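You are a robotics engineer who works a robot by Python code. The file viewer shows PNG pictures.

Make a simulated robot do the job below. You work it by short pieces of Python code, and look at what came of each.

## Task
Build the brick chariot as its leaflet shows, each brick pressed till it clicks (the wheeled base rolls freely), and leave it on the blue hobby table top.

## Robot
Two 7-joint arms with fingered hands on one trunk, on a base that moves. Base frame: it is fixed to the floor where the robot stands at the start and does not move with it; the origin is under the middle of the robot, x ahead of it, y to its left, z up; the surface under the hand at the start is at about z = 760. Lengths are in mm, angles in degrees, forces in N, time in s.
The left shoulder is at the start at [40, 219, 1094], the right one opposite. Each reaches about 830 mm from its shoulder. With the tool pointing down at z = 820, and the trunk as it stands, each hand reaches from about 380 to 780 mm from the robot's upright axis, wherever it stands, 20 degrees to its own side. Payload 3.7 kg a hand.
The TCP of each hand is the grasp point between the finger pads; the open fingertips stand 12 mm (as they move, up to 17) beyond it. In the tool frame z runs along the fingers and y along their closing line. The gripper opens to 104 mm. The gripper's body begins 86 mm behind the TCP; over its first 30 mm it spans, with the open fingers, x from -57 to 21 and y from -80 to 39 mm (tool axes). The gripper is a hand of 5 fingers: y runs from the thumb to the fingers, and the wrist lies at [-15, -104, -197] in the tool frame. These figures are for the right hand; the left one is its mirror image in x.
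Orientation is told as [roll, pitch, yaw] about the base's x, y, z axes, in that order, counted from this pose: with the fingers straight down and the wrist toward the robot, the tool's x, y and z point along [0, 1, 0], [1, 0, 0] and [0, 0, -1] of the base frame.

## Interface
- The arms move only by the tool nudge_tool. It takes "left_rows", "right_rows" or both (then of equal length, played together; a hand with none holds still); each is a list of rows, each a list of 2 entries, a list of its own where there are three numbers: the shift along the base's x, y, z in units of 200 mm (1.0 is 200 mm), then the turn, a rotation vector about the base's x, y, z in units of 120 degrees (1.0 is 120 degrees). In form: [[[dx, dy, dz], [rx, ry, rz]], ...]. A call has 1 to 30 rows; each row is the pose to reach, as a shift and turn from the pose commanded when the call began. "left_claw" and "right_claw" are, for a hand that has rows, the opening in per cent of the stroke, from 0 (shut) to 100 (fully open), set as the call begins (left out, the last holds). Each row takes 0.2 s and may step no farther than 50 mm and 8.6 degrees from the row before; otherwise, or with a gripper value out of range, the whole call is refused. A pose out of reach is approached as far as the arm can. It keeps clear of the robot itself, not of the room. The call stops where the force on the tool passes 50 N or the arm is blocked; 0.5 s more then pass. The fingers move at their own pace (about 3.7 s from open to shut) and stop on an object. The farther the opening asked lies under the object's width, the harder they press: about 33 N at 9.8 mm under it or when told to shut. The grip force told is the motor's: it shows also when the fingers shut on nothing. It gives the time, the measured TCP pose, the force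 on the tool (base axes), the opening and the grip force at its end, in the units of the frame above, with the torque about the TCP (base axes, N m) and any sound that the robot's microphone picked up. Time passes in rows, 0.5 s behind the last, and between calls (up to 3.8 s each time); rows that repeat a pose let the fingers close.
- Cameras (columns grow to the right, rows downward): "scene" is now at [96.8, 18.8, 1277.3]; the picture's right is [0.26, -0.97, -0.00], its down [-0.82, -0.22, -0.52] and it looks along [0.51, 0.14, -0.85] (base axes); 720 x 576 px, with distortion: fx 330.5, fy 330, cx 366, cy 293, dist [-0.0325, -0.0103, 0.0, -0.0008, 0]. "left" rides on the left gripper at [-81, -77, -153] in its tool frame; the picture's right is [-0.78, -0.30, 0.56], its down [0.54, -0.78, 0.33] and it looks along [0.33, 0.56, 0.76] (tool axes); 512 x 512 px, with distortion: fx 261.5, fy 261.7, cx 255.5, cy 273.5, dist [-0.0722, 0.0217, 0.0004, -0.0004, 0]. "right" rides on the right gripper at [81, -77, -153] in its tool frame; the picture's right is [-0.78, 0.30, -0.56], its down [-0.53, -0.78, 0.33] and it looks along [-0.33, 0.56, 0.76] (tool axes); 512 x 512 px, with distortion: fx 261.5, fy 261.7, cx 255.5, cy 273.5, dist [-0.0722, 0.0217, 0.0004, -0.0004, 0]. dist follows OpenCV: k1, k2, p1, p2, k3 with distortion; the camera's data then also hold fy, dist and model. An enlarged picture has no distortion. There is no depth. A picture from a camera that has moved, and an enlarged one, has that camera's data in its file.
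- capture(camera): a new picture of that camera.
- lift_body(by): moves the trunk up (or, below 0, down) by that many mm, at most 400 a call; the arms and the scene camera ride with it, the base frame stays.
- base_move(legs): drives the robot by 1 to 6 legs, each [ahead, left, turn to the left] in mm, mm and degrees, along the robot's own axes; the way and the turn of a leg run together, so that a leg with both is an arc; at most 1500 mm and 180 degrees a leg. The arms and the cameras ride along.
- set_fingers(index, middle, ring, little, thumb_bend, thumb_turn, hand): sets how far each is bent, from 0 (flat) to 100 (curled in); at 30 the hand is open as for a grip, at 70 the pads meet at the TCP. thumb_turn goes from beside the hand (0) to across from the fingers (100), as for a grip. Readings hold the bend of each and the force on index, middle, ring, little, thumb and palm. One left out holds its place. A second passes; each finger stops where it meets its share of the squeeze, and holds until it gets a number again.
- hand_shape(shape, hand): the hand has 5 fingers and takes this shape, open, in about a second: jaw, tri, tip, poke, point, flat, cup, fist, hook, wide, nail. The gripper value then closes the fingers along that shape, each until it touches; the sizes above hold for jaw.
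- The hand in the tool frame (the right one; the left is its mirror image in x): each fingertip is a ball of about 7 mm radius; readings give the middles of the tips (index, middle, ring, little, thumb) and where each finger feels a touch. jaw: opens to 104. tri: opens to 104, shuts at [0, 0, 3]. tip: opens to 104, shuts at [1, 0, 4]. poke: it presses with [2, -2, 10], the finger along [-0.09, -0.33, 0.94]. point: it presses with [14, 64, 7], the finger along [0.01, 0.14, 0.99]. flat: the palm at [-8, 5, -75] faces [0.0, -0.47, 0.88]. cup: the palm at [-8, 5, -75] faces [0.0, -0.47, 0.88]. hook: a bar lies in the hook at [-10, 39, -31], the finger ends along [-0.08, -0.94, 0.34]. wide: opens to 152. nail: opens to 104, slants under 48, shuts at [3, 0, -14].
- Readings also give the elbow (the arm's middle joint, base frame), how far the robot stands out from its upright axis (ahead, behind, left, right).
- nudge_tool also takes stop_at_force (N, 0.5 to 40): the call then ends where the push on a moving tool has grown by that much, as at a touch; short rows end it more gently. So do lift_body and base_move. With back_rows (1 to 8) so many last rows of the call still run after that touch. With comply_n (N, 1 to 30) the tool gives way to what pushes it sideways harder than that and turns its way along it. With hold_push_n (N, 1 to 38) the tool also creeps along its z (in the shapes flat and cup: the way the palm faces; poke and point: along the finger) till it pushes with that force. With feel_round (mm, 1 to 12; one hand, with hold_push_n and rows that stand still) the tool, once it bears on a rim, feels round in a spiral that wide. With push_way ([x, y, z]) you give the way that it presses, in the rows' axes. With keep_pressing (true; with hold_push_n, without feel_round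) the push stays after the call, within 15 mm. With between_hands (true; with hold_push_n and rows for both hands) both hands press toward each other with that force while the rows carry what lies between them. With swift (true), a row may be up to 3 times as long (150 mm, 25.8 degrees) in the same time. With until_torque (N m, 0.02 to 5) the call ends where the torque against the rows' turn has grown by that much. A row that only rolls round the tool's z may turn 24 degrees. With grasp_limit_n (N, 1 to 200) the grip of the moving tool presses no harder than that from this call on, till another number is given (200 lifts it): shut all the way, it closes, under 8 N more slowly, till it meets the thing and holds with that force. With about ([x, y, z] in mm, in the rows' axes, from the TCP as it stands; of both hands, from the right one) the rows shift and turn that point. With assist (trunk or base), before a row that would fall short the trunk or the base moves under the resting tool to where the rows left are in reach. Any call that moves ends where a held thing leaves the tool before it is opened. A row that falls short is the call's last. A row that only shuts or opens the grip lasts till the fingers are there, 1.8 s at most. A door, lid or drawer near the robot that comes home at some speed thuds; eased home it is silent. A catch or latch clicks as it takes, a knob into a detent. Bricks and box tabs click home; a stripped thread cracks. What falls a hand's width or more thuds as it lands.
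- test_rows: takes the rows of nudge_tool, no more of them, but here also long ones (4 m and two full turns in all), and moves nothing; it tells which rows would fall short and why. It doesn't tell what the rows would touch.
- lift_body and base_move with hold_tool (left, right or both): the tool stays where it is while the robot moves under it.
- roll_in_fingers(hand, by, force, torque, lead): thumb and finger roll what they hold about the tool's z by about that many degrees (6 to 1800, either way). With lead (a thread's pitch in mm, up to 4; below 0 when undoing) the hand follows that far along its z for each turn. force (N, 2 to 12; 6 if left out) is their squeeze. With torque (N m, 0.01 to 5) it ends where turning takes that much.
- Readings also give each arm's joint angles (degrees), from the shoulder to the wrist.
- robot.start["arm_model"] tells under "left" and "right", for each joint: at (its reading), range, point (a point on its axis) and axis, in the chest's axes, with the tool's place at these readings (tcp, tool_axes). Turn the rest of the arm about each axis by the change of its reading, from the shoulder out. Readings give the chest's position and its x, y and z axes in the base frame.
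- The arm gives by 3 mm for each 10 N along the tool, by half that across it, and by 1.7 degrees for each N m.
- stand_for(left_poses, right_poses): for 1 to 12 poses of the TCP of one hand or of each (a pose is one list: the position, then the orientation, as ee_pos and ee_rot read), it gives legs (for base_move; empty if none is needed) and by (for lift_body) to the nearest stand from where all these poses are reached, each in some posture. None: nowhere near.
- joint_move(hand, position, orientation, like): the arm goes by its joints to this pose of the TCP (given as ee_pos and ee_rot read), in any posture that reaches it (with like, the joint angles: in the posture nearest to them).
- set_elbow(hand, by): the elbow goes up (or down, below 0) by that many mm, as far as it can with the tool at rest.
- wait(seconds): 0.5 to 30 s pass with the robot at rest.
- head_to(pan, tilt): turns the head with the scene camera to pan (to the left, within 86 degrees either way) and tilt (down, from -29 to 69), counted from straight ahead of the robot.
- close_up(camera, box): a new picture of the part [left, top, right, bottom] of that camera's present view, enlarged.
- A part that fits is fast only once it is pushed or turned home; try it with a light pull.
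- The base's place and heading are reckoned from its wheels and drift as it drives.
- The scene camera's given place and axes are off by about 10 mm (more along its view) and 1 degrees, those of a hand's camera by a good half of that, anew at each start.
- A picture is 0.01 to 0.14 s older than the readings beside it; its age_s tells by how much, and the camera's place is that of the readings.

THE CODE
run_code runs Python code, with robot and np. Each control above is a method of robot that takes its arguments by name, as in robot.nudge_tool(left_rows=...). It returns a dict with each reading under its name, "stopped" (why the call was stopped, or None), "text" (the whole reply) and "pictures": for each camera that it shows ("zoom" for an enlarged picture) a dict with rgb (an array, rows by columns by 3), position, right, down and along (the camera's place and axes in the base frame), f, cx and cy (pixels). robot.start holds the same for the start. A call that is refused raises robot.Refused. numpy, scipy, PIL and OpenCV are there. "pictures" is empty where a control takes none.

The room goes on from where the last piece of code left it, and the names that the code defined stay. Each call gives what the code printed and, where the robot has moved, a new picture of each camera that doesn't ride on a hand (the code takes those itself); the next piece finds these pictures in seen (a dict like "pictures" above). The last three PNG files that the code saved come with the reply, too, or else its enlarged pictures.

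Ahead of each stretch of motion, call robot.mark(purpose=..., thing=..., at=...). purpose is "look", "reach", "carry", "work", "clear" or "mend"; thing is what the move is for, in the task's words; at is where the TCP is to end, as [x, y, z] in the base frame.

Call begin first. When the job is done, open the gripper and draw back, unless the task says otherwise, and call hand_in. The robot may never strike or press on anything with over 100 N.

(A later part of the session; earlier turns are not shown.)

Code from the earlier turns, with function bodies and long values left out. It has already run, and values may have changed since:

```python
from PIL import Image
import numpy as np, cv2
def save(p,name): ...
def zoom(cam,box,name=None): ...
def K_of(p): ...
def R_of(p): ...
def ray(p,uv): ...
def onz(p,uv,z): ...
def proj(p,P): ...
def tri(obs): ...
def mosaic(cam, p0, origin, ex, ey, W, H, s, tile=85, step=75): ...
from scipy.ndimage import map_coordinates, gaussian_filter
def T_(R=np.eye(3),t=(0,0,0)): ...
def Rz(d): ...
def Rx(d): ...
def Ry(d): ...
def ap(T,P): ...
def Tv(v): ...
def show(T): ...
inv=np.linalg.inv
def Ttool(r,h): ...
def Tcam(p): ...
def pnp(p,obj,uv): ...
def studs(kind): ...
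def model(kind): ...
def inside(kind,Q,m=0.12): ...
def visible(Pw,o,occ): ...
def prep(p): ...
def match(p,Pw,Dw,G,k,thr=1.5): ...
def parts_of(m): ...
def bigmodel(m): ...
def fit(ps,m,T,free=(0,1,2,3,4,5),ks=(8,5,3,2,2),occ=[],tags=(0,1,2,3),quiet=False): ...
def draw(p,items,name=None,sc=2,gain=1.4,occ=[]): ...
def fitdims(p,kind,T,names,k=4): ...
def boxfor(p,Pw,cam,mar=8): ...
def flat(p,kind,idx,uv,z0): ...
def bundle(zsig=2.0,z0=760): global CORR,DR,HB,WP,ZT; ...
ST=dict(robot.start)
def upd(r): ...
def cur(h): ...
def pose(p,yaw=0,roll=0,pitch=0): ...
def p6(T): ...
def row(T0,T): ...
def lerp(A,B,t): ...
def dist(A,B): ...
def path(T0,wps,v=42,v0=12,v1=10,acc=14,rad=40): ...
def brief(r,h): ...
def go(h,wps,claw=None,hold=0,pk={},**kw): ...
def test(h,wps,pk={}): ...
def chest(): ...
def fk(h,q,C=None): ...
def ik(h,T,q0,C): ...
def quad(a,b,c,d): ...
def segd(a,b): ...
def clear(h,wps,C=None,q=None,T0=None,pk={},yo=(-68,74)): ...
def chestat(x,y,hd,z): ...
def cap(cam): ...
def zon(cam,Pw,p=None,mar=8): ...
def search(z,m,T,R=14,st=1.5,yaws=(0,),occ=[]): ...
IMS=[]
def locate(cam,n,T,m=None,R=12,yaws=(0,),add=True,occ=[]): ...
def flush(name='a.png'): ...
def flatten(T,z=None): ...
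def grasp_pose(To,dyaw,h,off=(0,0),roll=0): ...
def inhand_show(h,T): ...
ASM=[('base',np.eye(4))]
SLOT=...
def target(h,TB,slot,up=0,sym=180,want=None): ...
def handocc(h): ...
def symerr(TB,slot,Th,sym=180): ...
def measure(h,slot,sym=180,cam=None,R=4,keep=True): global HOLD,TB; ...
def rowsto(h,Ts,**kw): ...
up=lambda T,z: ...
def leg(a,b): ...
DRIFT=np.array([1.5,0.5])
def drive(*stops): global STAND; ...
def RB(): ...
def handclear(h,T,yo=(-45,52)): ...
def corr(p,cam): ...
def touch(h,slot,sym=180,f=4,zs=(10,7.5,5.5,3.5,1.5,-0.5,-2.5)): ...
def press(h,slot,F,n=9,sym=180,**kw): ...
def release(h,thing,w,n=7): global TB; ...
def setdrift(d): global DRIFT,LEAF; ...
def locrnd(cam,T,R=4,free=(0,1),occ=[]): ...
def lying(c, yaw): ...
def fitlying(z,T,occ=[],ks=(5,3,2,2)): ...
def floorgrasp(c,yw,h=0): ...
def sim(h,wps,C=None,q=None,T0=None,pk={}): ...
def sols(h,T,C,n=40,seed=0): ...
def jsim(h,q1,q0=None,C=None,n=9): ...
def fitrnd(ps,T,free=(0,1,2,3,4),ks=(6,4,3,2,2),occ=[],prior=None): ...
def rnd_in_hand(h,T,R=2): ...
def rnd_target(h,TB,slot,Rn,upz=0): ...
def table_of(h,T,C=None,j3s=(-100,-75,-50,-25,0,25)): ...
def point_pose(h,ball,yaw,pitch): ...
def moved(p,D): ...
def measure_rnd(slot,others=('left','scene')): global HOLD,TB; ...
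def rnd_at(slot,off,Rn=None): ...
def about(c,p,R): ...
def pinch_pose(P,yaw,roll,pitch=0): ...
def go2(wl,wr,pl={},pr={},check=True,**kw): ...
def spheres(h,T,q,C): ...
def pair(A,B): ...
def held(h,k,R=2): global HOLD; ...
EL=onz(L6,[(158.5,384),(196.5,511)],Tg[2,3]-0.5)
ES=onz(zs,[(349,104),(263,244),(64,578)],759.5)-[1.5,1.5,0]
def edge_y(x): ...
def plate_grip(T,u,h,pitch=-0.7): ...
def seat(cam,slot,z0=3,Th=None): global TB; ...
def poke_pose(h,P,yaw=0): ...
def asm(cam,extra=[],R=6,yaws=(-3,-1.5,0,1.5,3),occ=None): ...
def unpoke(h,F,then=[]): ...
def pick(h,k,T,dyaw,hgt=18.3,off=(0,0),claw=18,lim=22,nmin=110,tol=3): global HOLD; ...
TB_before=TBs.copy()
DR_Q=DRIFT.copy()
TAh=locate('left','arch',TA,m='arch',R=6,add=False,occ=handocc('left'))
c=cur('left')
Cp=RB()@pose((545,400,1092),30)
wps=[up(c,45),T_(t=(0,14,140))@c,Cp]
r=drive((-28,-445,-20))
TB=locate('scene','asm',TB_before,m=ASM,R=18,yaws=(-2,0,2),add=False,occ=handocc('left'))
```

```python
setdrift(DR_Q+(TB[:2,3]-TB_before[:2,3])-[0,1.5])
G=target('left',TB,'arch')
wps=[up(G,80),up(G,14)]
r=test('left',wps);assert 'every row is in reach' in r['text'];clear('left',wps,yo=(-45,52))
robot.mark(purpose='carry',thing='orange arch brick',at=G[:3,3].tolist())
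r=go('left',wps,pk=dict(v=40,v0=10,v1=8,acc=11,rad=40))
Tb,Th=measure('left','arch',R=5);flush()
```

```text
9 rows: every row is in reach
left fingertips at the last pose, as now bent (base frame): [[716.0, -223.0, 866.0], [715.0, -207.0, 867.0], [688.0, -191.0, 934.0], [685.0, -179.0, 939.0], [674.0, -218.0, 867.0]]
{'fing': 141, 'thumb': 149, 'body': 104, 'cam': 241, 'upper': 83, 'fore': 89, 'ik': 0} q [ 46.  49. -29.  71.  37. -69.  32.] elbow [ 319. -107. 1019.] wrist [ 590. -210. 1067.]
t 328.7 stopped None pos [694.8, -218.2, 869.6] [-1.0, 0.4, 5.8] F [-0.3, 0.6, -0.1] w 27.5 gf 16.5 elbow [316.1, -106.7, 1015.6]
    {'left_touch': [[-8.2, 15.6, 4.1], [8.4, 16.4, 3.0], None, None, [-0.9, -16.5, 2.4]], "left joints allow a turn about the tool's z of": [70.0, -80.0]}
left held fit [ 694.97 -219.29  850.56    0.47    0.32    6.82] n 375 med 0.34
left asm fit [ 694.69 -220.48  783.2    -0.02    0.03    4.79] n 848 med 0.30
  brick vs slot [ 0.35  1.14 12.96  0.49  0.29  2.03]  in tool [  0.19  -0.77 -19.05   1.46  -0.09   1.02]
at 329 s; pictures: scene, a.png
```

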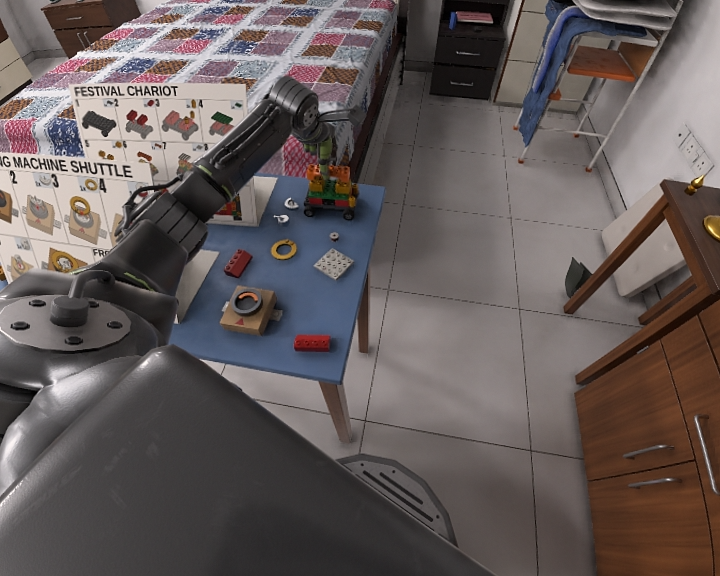

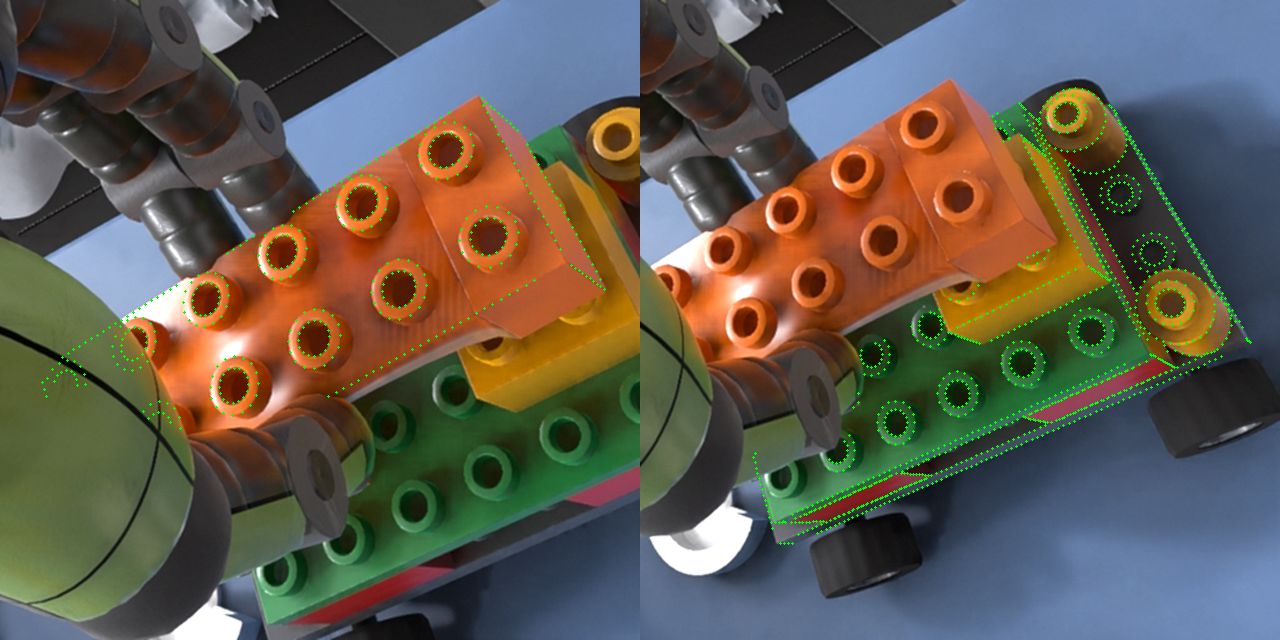

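```python
G=target('left',TB,'arch')
r=rowsto('left',[up(G,9.5),up(G,7)])
Tb,Th=measure('left','arch',R=3)
e=show(symerr(Tb,'arch',Th,180))
if abs(e[5])<1 and abs(e[0])<2 and abs(e[1])<2:
    IMS.clear();e=touch('left','arch',zs=(5.5,4,2.5,1,-0.5,-2),f=3.5);print(e)
flush()
```

```text
t 329.5 stopped None pos [694.0, -217.7, 864.1] [-1.4, -0.3, 3.8] F [-0.6, -0.2, -0.5] w 26.9 gf 16.5 elbow [317.6, -104.8, 1014.4]
    {'left_touch': [[-8.2, 15.2, 4.2], [8.4, 15.4, 4.1], None, None, [-0.2, -16.7, 2.9]], "left joints allow a turn about the tool's z of": [60.0, -80.0]}
left held fit [ 694.45 -219.07  844.85   -1.87    0.1     2.97] n 382 med 0.35
left asm fit [ 694.4  -219.33  782.69   -0.02   -0.14    4.71] n 784 med 0.31
  brick vs slot [ 0.22  0.23  7.77 -1.85  0.24 -1.74]  in tool [  0.26  -0.93 -19.28  -0.48   0.42  -0.82]
at 329 s; pictures: scene, a.png
```

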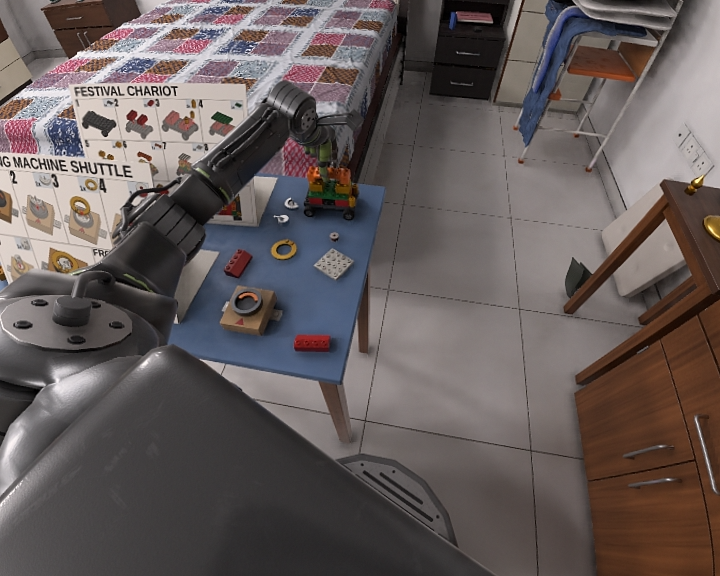

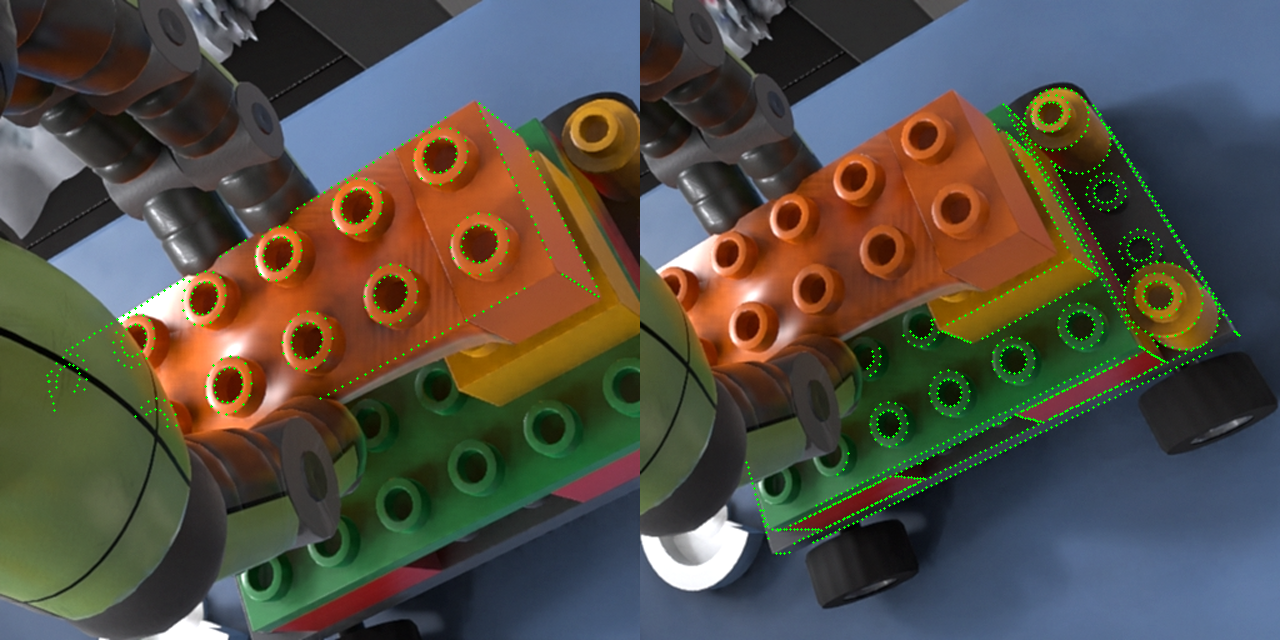

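```python
e=held('left','arch',R=0)
Href=inv(pose((0,0,0),0))@T_(Rz(-0.4)@Ry(0.2)@Rx(0.3),(0.25,-0.8,-19.2))
print(inhand_show('left',cur('left')@Href))
HOLD=Href;IMS.clear()
e=touch('left','arch',zs=(6,4.5,3,1.5,0,-1.5),f=3.5);print(e);flush()
```

```text
left held fit [ 694.49 -219.03  844.78   -1.86    0.09    2.96] n 385 med 0.33
   in tool [  0.3   -0.89 -19.35  -0.47   0.41  -0.83] [7.9, 5.6, 0.0, 0.0, 13.4, 0.0]
[  0.25  -0.8  -19.2    0.3    0.2   -0.4 ]
t 331.3 stopped stopped in row 6 (left hand): the force on the tool changed by as much as was asked; the commanded pose now lies on the row's line, as far along as the tool got pos [694.8, -219.8, 859.3] [-0.3, 0.0, 5.2] F [0.7, -0.1, 1.9] w 27.0 gf 15.6 elbow [315.2, -108.4, 1012.1]
    {'left_touch': [[-8.1, 15.7, 4.4], [7.5, 15.3, 4.4], None, None, [-0.2, -15.9, 2.9]], "left joints allow a turn about the tool's z of": [70.0, -80.0], 'stopped in row 6 (left hand)': "the force on the tool changed by as much as was asked; the commanded pose now lies on the row's line, as far along as the tool got"}
left held fit [ 695.13 -220.59  840.29    0.1     0.35    4.42] n 387 med 0.36
left asm fit [ 694.89 -220.35  782.96    0.27   -0.04    4.51] n 753 med 0.30
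  brick vs slot [ 0.26  0.01  2.93 -0.17  0.39 -0.09]  in tool [  0.26  -0.72 -19.01   0.4    0.35  -0.78]
[ 0.26  0.01  2.93 -0.17  0.39 -0.09]
at 331 s; pictures: scene, a.png
```

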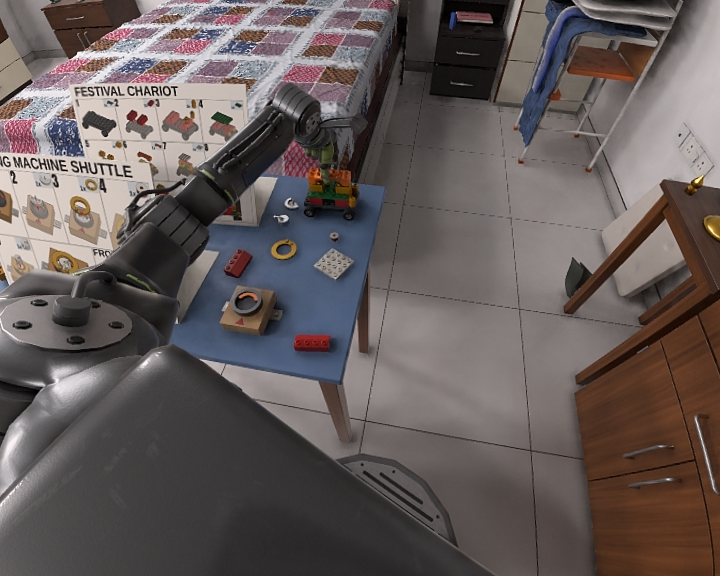

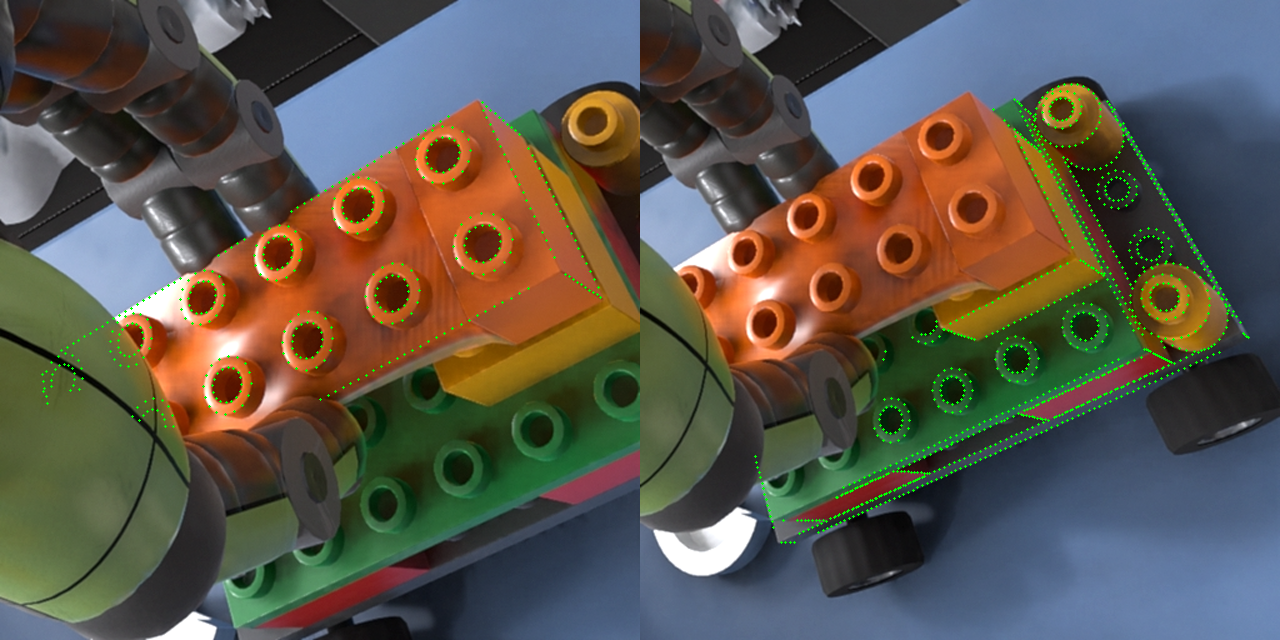

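```python
robot.mark(purpose='work',thing='orange arch brick',at=target('left',TB,'arch')[:3,3].tolist())
r,e=press('left','arch',16,n=9,grasp_limit_n=21);print(e,r.get('heard'));flush()
```

```text
t 333.4 stopped None pos [694.8, -221.3, 853.2] [-0.7, -0.7, 5.3] F [-2.4, -0.1, 15.6] w 27.7 gf 20.9 elbow [316.5, -111.6, 1010.0]
    {'left_mean force': [-2.06, -0.12, 10.8], 'left_touch': [[-9.0, 14.4, 3.1], [7.9, 15.0, 3.2], None, None, [-0.1, -16.7, 2.8]], 'right_mean force': [-0.03, 0.09, -0.01], "left joints allow a turn about the tool's z of": [60.0, -80.0], 'heard': 'click'}
[10.8, 7.9, 0.1, 0.0, 21.9, 0.0]
left held fit [ 694.54 -221.98  836.68    0.09   -0.62    4.48] n 389 med 0.37
left asm fit [ 694.36 -221.89  782.48    0.1    -0.16    4.55] n 723 med 0.29
  brick vs slot [ 0.32 -0.01 -0.2  -0.01 -0.45 -0.07]  in tool [ -0.52  -0.45 -16.53   0.78   0.09  -0.81]
[ 0.32 -0.01 -0.2  -0.01 -0.45 -0.07] click
at 333 s; pictures: scene, a.png
```

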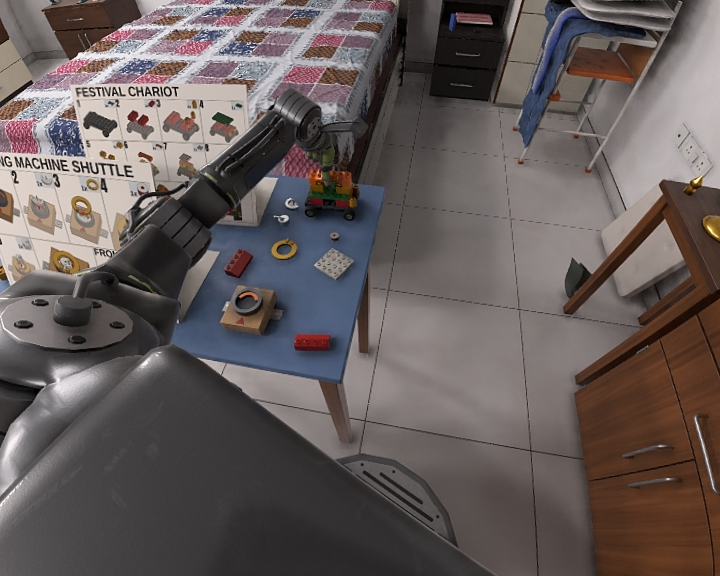

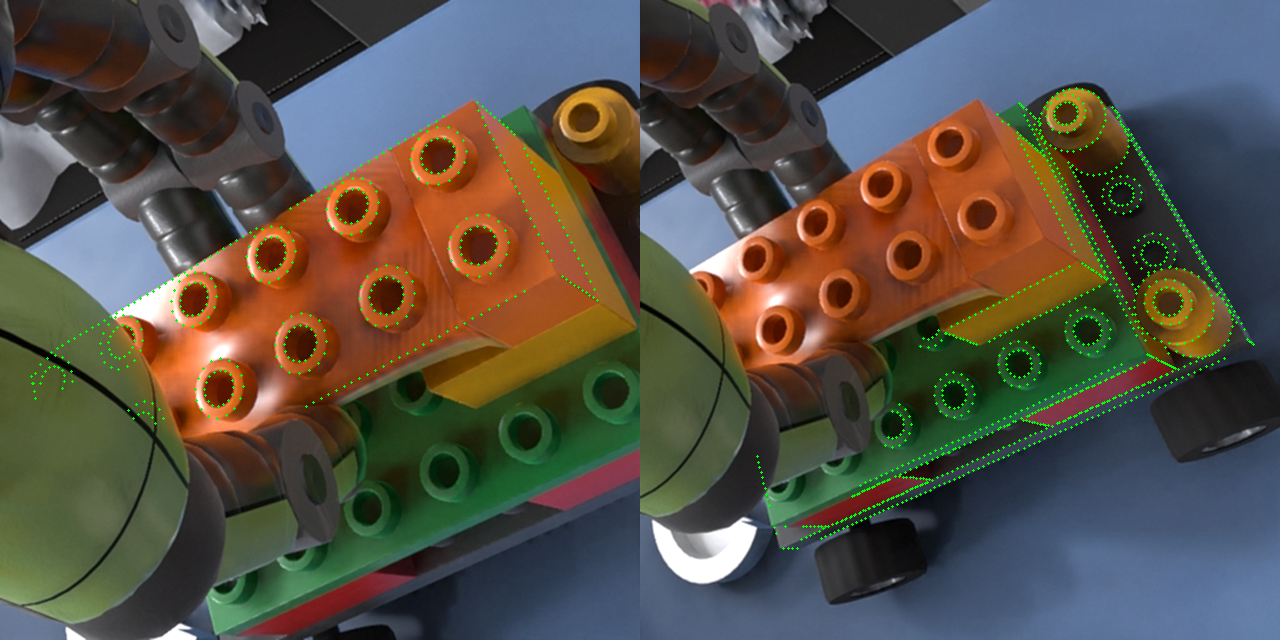

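```python
ASM.append(SLOT['arch'])
release('left','orange arch brick',44)
IMS.clear()
TW=locate('scene','white',T_(t=(*DRIFT,0))@WP['white'],m='white',R=7.5,yaws=(-2,0,2),add=False)
flush()
zE=zon('scene',np.array([[400,-380,760],[640,-380,760],[400,-230,760],[640,-230,760.]]))
save(zE,'b.png') if 'rgb' in zE else None
print(zE['rgb'].shape,EL,ES)
```

```text
t 335.0 stopped None pos [695.9, -218.4, 855.7] [-0.4, -0.1, 5.3] F [-0.2, 0.3, 0.5] w 26.7 gf 20.7 elbow [318.1, -111.9, 1010.1]
    {'left_mean force': [-1.0, -0.12, 5.0], 'left_touch': [[-8.9, 16.0, 3.1], [8.1, 15.8, 2.9], None, None, [0.2, -15.6, 3.1]], 'right_mean force': [-0.06, 0.02, -0.01], "left joints allow a turn about the tool's z of": [70.0, -80.0]}
t 336.3 stopped None pos [694.7, -218.8, 853.5] [-0.4, 0.0, 5.3] F [0.4, 0.0, 0.1] w 44.2 gf 0.0 elbow [316.6, -110.8, 1009.5]
    {'left_mean force': [0.13, -0.02, 0.69], 'right_mean force': [-0.16, -0.13, -0.15], "left joints allow a turn about the tool's z of": [70.0, -80.0]}
left asm fit [ 694.92 -219.4   781.98    0.18   -0.12    4.59] n 1064 med 0.30
scene white fit [ 510.62 -274.    760.12    0.09   -0.09  -24.25] n 649 med 0.17
(579, 720, 3) [[750.71 618.71 758.76]
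 [628.94 614.58 758.76]] [[780.97 617.91 759.5 ]
 [681.14 616.31 759.5 ]
 [485.23 610.96 759.5 ]]
at 336 s; pictures: scene, a.png, b.png
```

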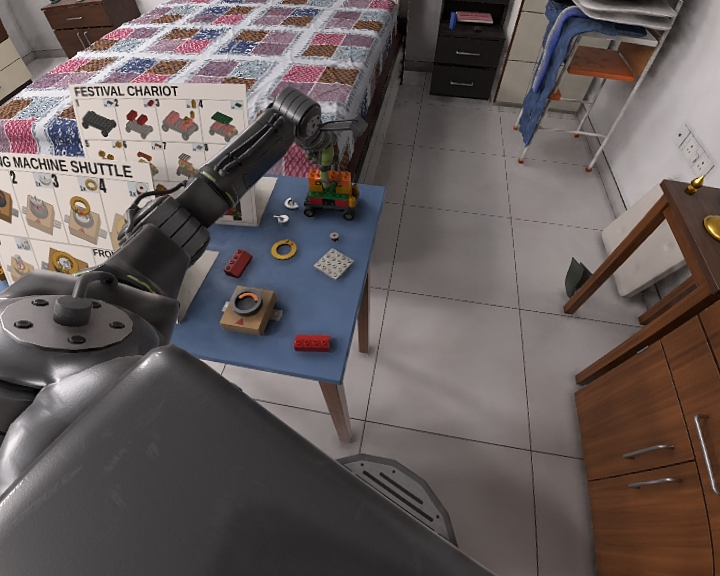

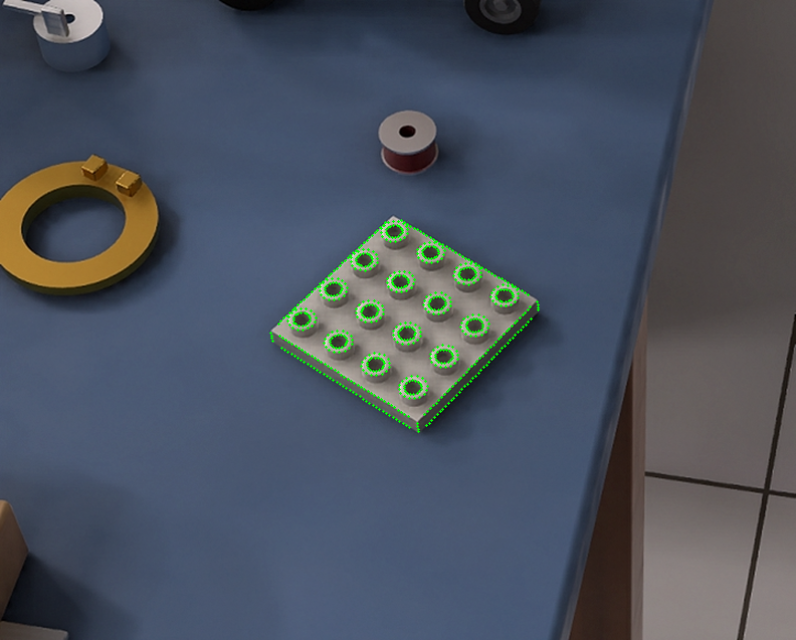

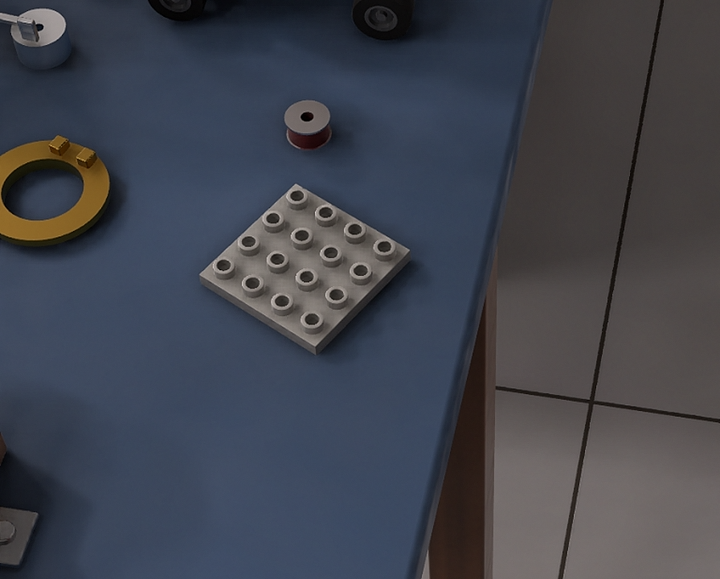

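```python
TW=flatten(TW,760)
G=plate_grip(TW,10,12.5)
c=cur('left')
wps=[up(c,50),T_(t=(25,5,110))@G,up(G,28)]
r=test('left',wps);assert 'every row is in reach' in r['text'];clear('left',wps+[G])
robot.mark(purpose='reach',thing='white 4x4 plate',at=G[:3,3].tolist())
r=go('left',wps,claw=75,pk=dict(v=40,v0=10,v1=8,acc=11,rad=30))
TWh=locate('left','white',TW,m='white',R=5,add=False,occ=handocc('left'));flush()
Lw=cap('left');Image.fromarray(cv2.resize(np.array(Lw['rgb']),None,fx=2,fy=2)).save('b.png');print(Lw['position'],ST['left_fingertips'])
```

```text
10 rows: every row is in reach
left fingertips at the last pose, as now bent (base frame): [[538.0, -285.0, 799.0], [545.0, -270.0, 799.0], [518.0, -239.0, 857.0], [521.0, -228.0, 864.0], [488.0, -253.0, 798.0]]
{'fing': 142, 'thumb': 150, 'body': 106, 'cam': 242, 'upper': 81, 'fore': 84, 'ik': 0} q [  6.  64. -23. 107.  43. -49.  29.] elbow [ 210.  -11. 1014.] wrist [ 423. -207.  968.]
t 339.0 stopped None pos [514.1, -263.8, 799.3] [-0.3, -0.9, -24.1] F [-0.9, -1.1, 0.2] w 77.3 gf 0.0 elbow [206.1, -4.8, 1025.4]
    {"left joints allow a turn about the tool's z of": [190.0, -80.0]}
left white fit [ 510.09 -274.    758.27    0.14   -0.19  -24.21] n 668 med 0.28
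[ 408.09 -306.7   957.97] [[-9.0, 45.2, 3.7], [7.7, 43.5, 3.3], [24.8, -7.5, -55.2], [35.7, -8.2, -62.1], [-0.1, -46.2, 3.5]]
at 339 s; pictures: scene, a.png, b.png
```

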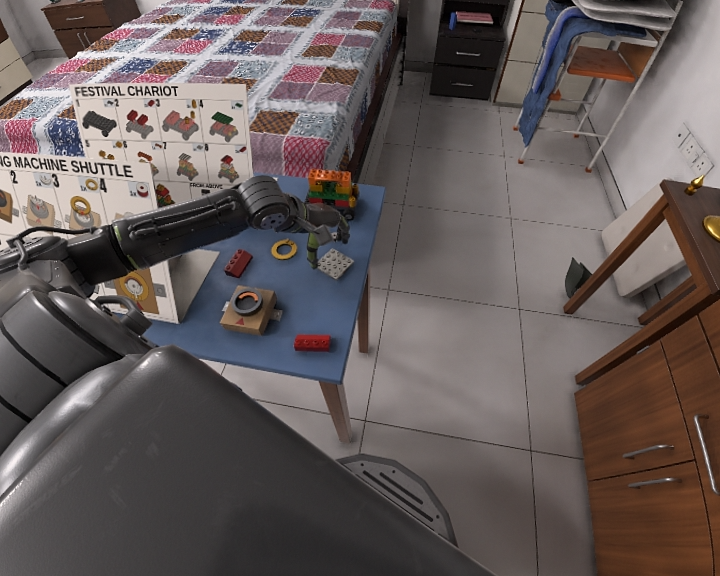

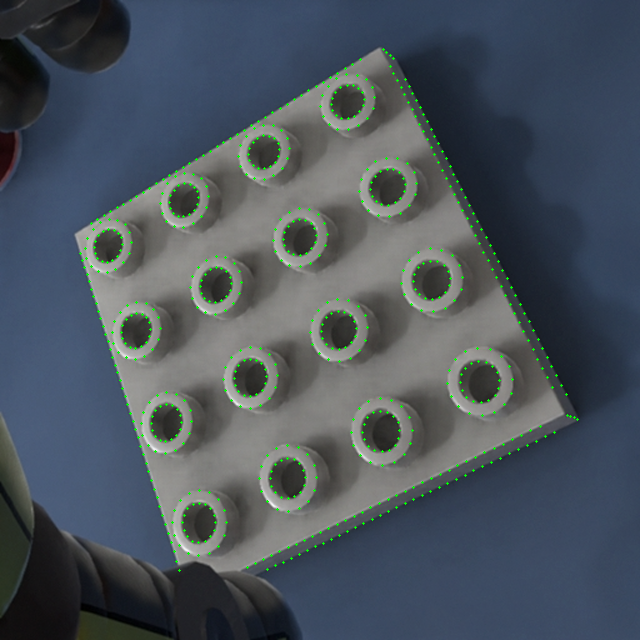

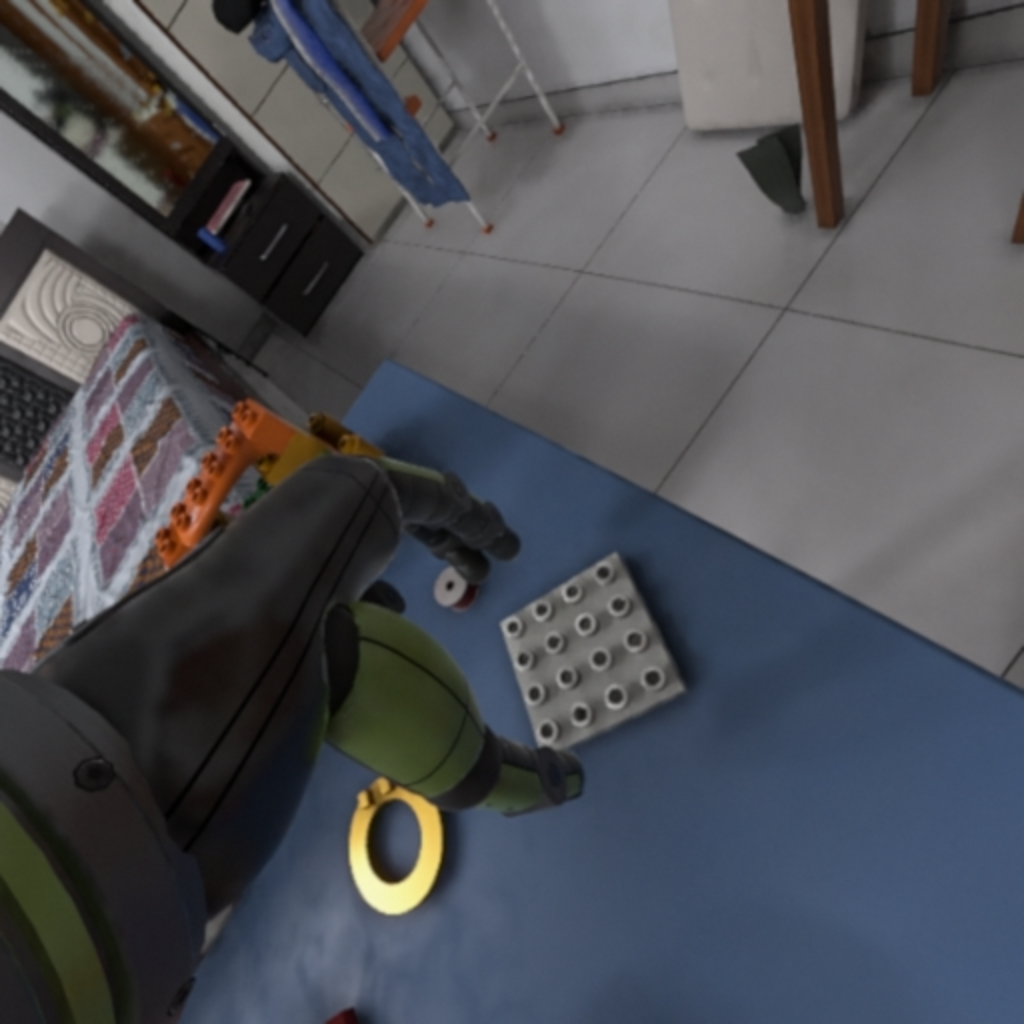

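```python
def edge_scan(cam,x0,x1,z0,y0=-345,name='b.png'):
    z=zon(cam,np.array([[x0,y0-18,z0],[x1,y0-18,z0],[x0,y0+18,z0],[x1,y0+18,z0]],float))
    xs=np.arange(x0,x1,0.25);ys=np.arange(y0+16,y0-16,-0.125)
    X,Y=np.meshgrid(xs,ys,indexing='ij');uv=proj(z,np.c_[X.ravel(),Y.ravel(),np.full(X.size,z0)])
    im=np.array(z['rgb']).astype(float)
    O=np.stack([map_coordinates(im[...,c],[uv[:,1],uv[:,0]],order=1) for c in range(3)],-1).reshape(len(xs),len(ys),3)
    return xs,ys,O,z
xs,ys,O,z=edge_scan('left',440,580,TWh[2,3]-2.5)
out=[]
for i in range(0,len(xs)-20,40):
    pr=O[i:i+20].mean(0)[:,0];g=np.gradient(gaussian_filter(pr,2));out.append((xs[i+10],ys[np.argmax(g)]))
out=np.array(out);pe=np.polyfit(out[:,0],out[:,1],1);print(out,np.degrees(pe[0]))
i=len(xs)//2;pr=O[i-10:i+10].mean(0)
for j in range(60,170,4): print(ys[j].round(2),pr[j].round())
save(z,'b.png')
```

```text
[[ 442.5  -350.75]
 [ 452.5  -350.5 ]
 [ 462.5  -350.12]
 [ 472.5  -349.75]
 [ 482.5  -349.38]
 [ 492.5  -349.  ]
 [ 502.5  -348.75]
 [ 512.5  -348.38]
 [ 522.5  -348.  ]
 [ 532.5  -347.5 ]
 [ 542.5  -347.25]
 [ 552.5  -347.  ]
 [ 562.5  -346.62]
 [ 572.5  -346.25]] 2.0085004027112974
-336.5 [45. 57. 77.]
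-337.0 [45. 58. 77.]
-337.5 [45. 58. 77.]
-338.0 [45. 57. 77.]
-338.5 [44. 57. 77.]
-339.0 [45. 57. 77.]
-339.5 [45. 57. 77.]
-340.0 [45. 57. 77.]
-340.5 [45. 58. 77.]
-341.0 [44. 57. 76.]
-341.5 [44. 57. 77.]
-342.0 [44. 57. 77.]
-342.5 [44. 57. 76.]
-343.0 [44. 57. 76.]
-343.5 [44. 56. 76.]
-344.0 [44. 56. 75.]
-344.5 [43. 55. 75.]
-345.0 [43. 56. 74.]
-345.5 [42. 55. 73.]
-346.0 [40. 52. 69.]
-346.5 [39. 50. 67.]
-347.0 [38. 48. 64.]
-347.5 [37. 46. 61.]
-348.0 [40. 47. 60.]
-348.5 [84. 86. 93.]
-349.0 [113. 112. 115.]
-349.5 [113. 111. 113.]
-350.0 [113. 111. 113.]
at 339 s; pictures: b.png
```

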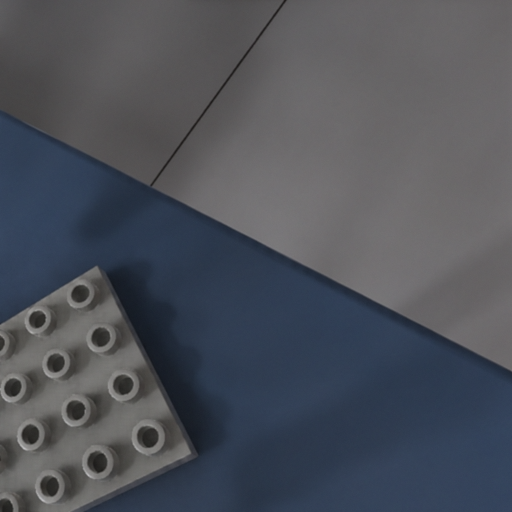

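```python
G=plate_grip(TWh,10,12.3)
r=go('left',[G],pk=dict(v=12,v0=8,v1=4,acc=4))
T=locate('left','white',TWh,m='white',R=3,add=False,occ=handocc('left'))
e=(inv(plate_grip(T,10,12.1))@cur('left'))[:3,3];print('tool off by',e)
assert abs(e[0])<2.5 and abs(e[1])<3 and abs(e[2])<3
r=go('left',[T_(t=(0,0,e[2]))@cur('left')] if abs(e[2])>0.7 else [],claw=55,hold=4,grasp_limit_n=4)
HOLD=inv(cur('left'))@T;held('left','white',R=3);print(ST['left_fingertips']);flush()
```

```text
t 340.2 stopped None pos [514.2, -264.7, 774.6] [0.2, -0.5, -24.3] F [0.9, -0.6, -0.4] w 77.3 gf 0.0 elbow [207.4, -11.3, 1009.5]
    {"left joints allow a turn about the tool's z of": [180.0, -90.0]}
left white fit [ 510.48 -273.85  761.34    0.19   -0.2   -24.32] n 656 med 0.30
tool off by [-0.14 -0.37 -1.17]
t 341.6 stopped None pos [514.6, -265.6, 772.1] [0.3, -0.5, -24.3] F [0.4, 0.3, 1.8] w 58.1 gf 3.9 elbow [207.6, -10.2, 1008.0]
    {'left_mean force': [0.03, 0.12, 1.27], 'left_touch': [[-9.0, 31.4, 6.7], [9.5, 30.5, 7.4], None, None, [0.3, -32.0, 5.5]], 'right_mean force': [-0.2, -0.17, 0.07], "left joints allow a turn about the tool's z of": [180.0, -90.0]}
left held fit [ 510.6  -273.56  759.6     0.3    -0.05  -24.71] n 621 med 0.35
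   in tool [ -0.48  -8.97 -12.45  -0.01   0.45  -0.41] [1.9, 1.8, 0.0, 0.0, 3.1, 0.0]
[[-9.2, 36.6, 4.2], [10.4, 36.2, 4.1], [26.0, -5.8, -60.8], [36.3, -7.6, -66.7], [0.6, -37.1, 3.2]]
at 342 s; pictures: scene, a.png
```

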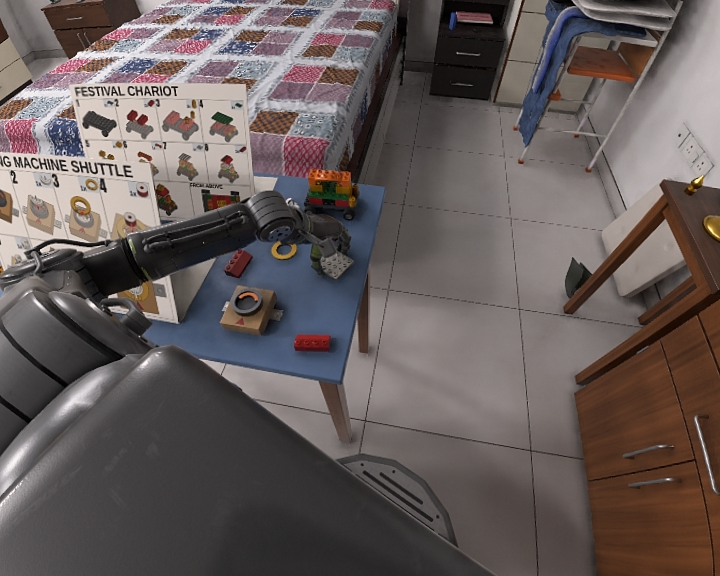

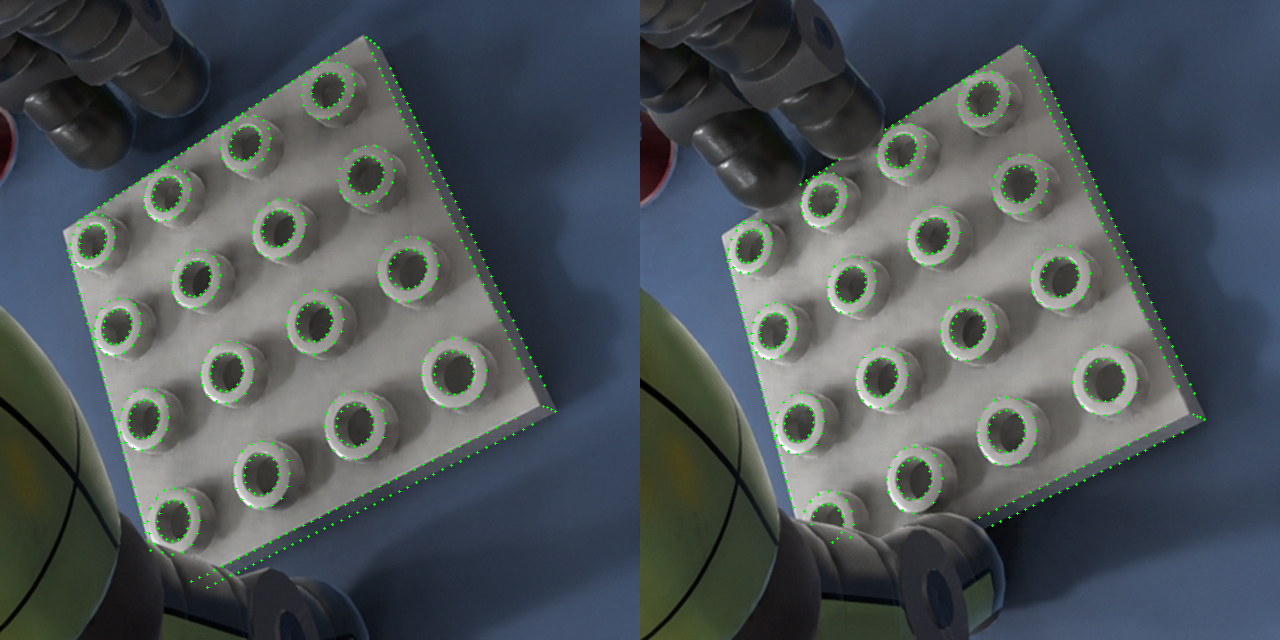

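```python
def edge_now(Tp,name=None):
    xs,ys,O,z=edge_scan('left',Tp[0,3]-95,Tp[0,3]+110,Tp[2,3]-3.0)
    out=[]
    for i in range(0,len(xs)-20,30):
        pr=O[i:i+20].mean(0)[:,0];g=np.gradient(gaussian_filter(pr,2));out.append((xs[i+10],ys[np.argmax(g)],g.max()))
    return np.array(out),z,(xs,ys,O)
c=cur('left');Tp=c@HOLD
EY=lambda x: np.polyval(pe,x)
def plate_at(d,yaw=-4.5,x=510): return T_(Rz(yaw),(x,EY(x)+d,Tp[2,3]))
Ge=plate_at(17)@inv(flatten(Tp))@c
print(p6(Ge))
robot.mark(purpose='work',thing='white 4x4 plate',at=(plate_at(9)@inv(flatten(Tp))@c)[:3,3].tolist())
r=go('left',[Ge],pk=dict(v=14,v0=5,v1=4,acc=4))
held('left','white',R=4);Tp2=cur('left')@HOLD;print('d',Tp2[1,3]-EY(Tp2[0,3]))
o,z,(xs,ys,O)=edge_now(Tp2);print(o.round(1),z['position']);Image.fromarray(np.clip(O.transpose(1,0,2)*1.6,0,255).astype(np.uint8)).save('b.png');flush()
```

```text
[511.0069952171465, -322.5757969091376, 772.1, 0.2999999999999992, -0.49999999999999434, -4.093801254551812]
t 344.0 stopped None pos [511.3, -322.9, 774.4] [0.1, -1.0, -4.4] F [-0.6, 2.5, 4.1] w 56.4 gf 4.0 elbow [218.3, -72.2, 944.8]
    {'left_touch': [[-8.8, 30.8, 7.7], [9.5, 31.8, 8.2], None, None, [1.5, -32.1, 6.9]], "left joints allow a turn about the tool's z of": [210.0, -200.0]}
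left held fit [ 510.91 -330.43  760.35    0.21   -0.11   -5.32] n 612 med 0.35
   in tool [ -0.05  -7.57 -14.04   0.1    0.89  -0.92] [1.8, 1.7, 0.1, 0.0, 3.6, 0.0]
d 17.96341349471669
[[ 418.4 -356.1   10.1]
 [ 425.9 -355.9   10.8]
 [ 433.4 -355.6   11.4]
 [ 440.9 -355.4   11.6]
 [ 448.4 -355.1   11. ]
 [ 455.9 -354.8   11.1]
 [ 463.4 -354.5   11.8]
 [ 470.9 -354.2   12.1]
 [ 478.4 -354.     4.8]
 [ 485.9 -357.2    4.4]
 [ 493.4 -333.6    3.9]
 [ 500.9 -358.8    3.6]
 [ 508.4 -335.4    5.7]
 [ 515.9 -360.2    1.9]
 [ 523.4 -354.2    5.3]
 [ 530.9 -330.1    1.2]
 [ 538.4 -348.1    4.1]
 [ 545.9 -330.8    4.9]
 [ 553.4 -355.5    2. ]
 [ 560.9 -334.2    2.8]
 [ 568.4 -351.1    1.1]
 [ 575.9 -350.8    1.4]
 [ 583.4 -350.2    1.8]
 [ 590.9 -349.6    0.6]
 [ 598.4 -349.     0.7]
 [ 605.9 -347.2    0.5]
 [ 613.4 -345.5    0.6]] [ 425.61 -400.12  932.36]
at 344 s; pictures: scene, b.png, a.png
```

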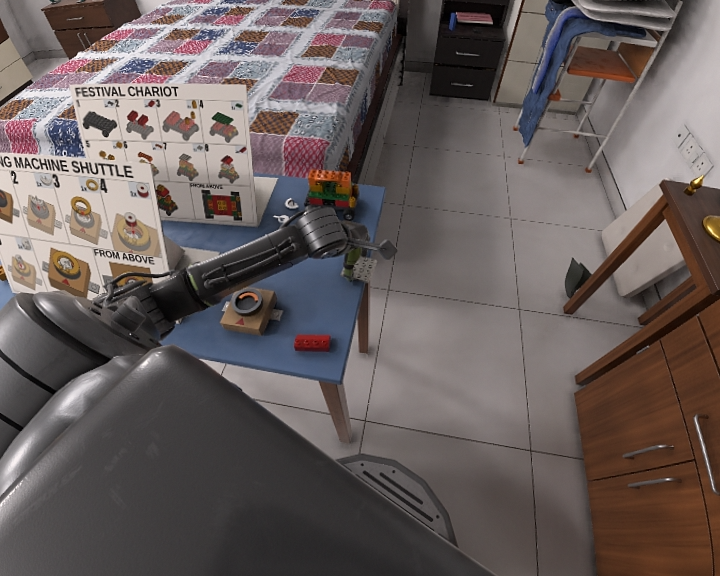

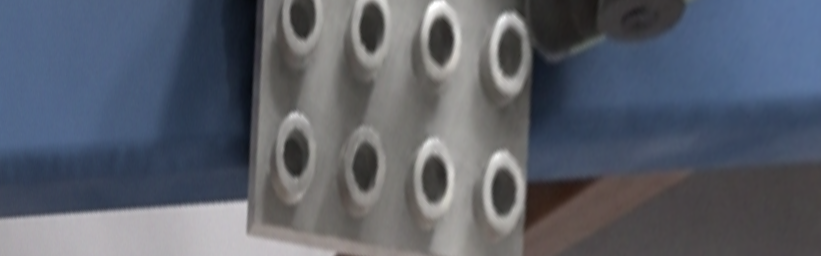

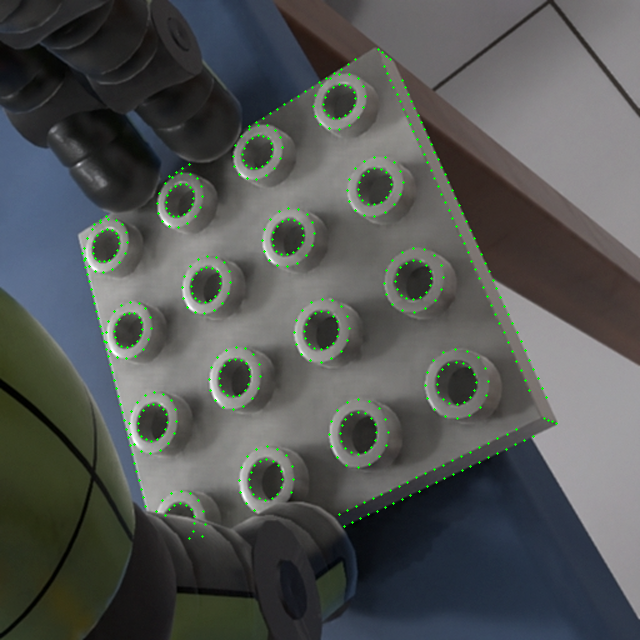

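```python
c=cur('left');Tp=c@HOLD
Ge=T_(t=(0,0,-0.7))@plate_at(9,yaw=-4.8,x=Tp[0,3])@inv(flatten(Tp))@c
r=go('left',[Ge],pk=dict(v=4,v0=3,v1=2.5,acc=2))
held('left','white',R=4);Tp2=cur('left')@HOLD;d=Tp2[1,3]-EY(Tp2[0,3]);print('d',d)
o,z,(xs,ys,O)=edge_now(Tp2);print(o[:8].round(1),z['position'])
Ts=locate('scene','white',Tp2,m='white',R=3,add=False,occ=handocc('left'))
flush()
```

```text
t 344.9 stopped None pos [511.7, -332.3, 773.8] [0.1, -0.9, -3.9] F [0.0, 2.3, 5.5] w 56.4 gf 4.4 elbow [219.5, -83.9, 938.0]
    {'left_touch': [[-8.2, 30.4, 7.4], [8.8, 32.2, 7.5], None, None, [0.8, -32.1, 6.5]], "left joints allow a turn about the tool's z of": [210.0, -190.0]}
left held fit [ 511.26 -339.24  759.99    0.14    0.18   -5.73] n 605 med 0.34
   in tool [ -0.18  -6.97 -13.8    0.01   1.07  -1.83] [1.9, 2.0, 0.1, 0.0, 4.8, 0.0]
d 9.149640438429174
[[ 418.8 -357.    10.4]
 [ 426.3 -356.9   11.3]
 [ 433.8 -356.6   11.8]
 [ 441.3 -356.4   11.6]
 [ 448.8 -356.1   11.1]
 [ 456.3 -355.9   11.1]
 [ 463.8 -355.6   12. ]
 [ 471.3 -355.4   12.3]] [ 426.96 -410.28  931.89]
scene white fit [ 510.8  -339.09  760.78   -0.12    0.16   -5.62] n 348 med 0.25
at 345 s; pictures: scene, a.png
```

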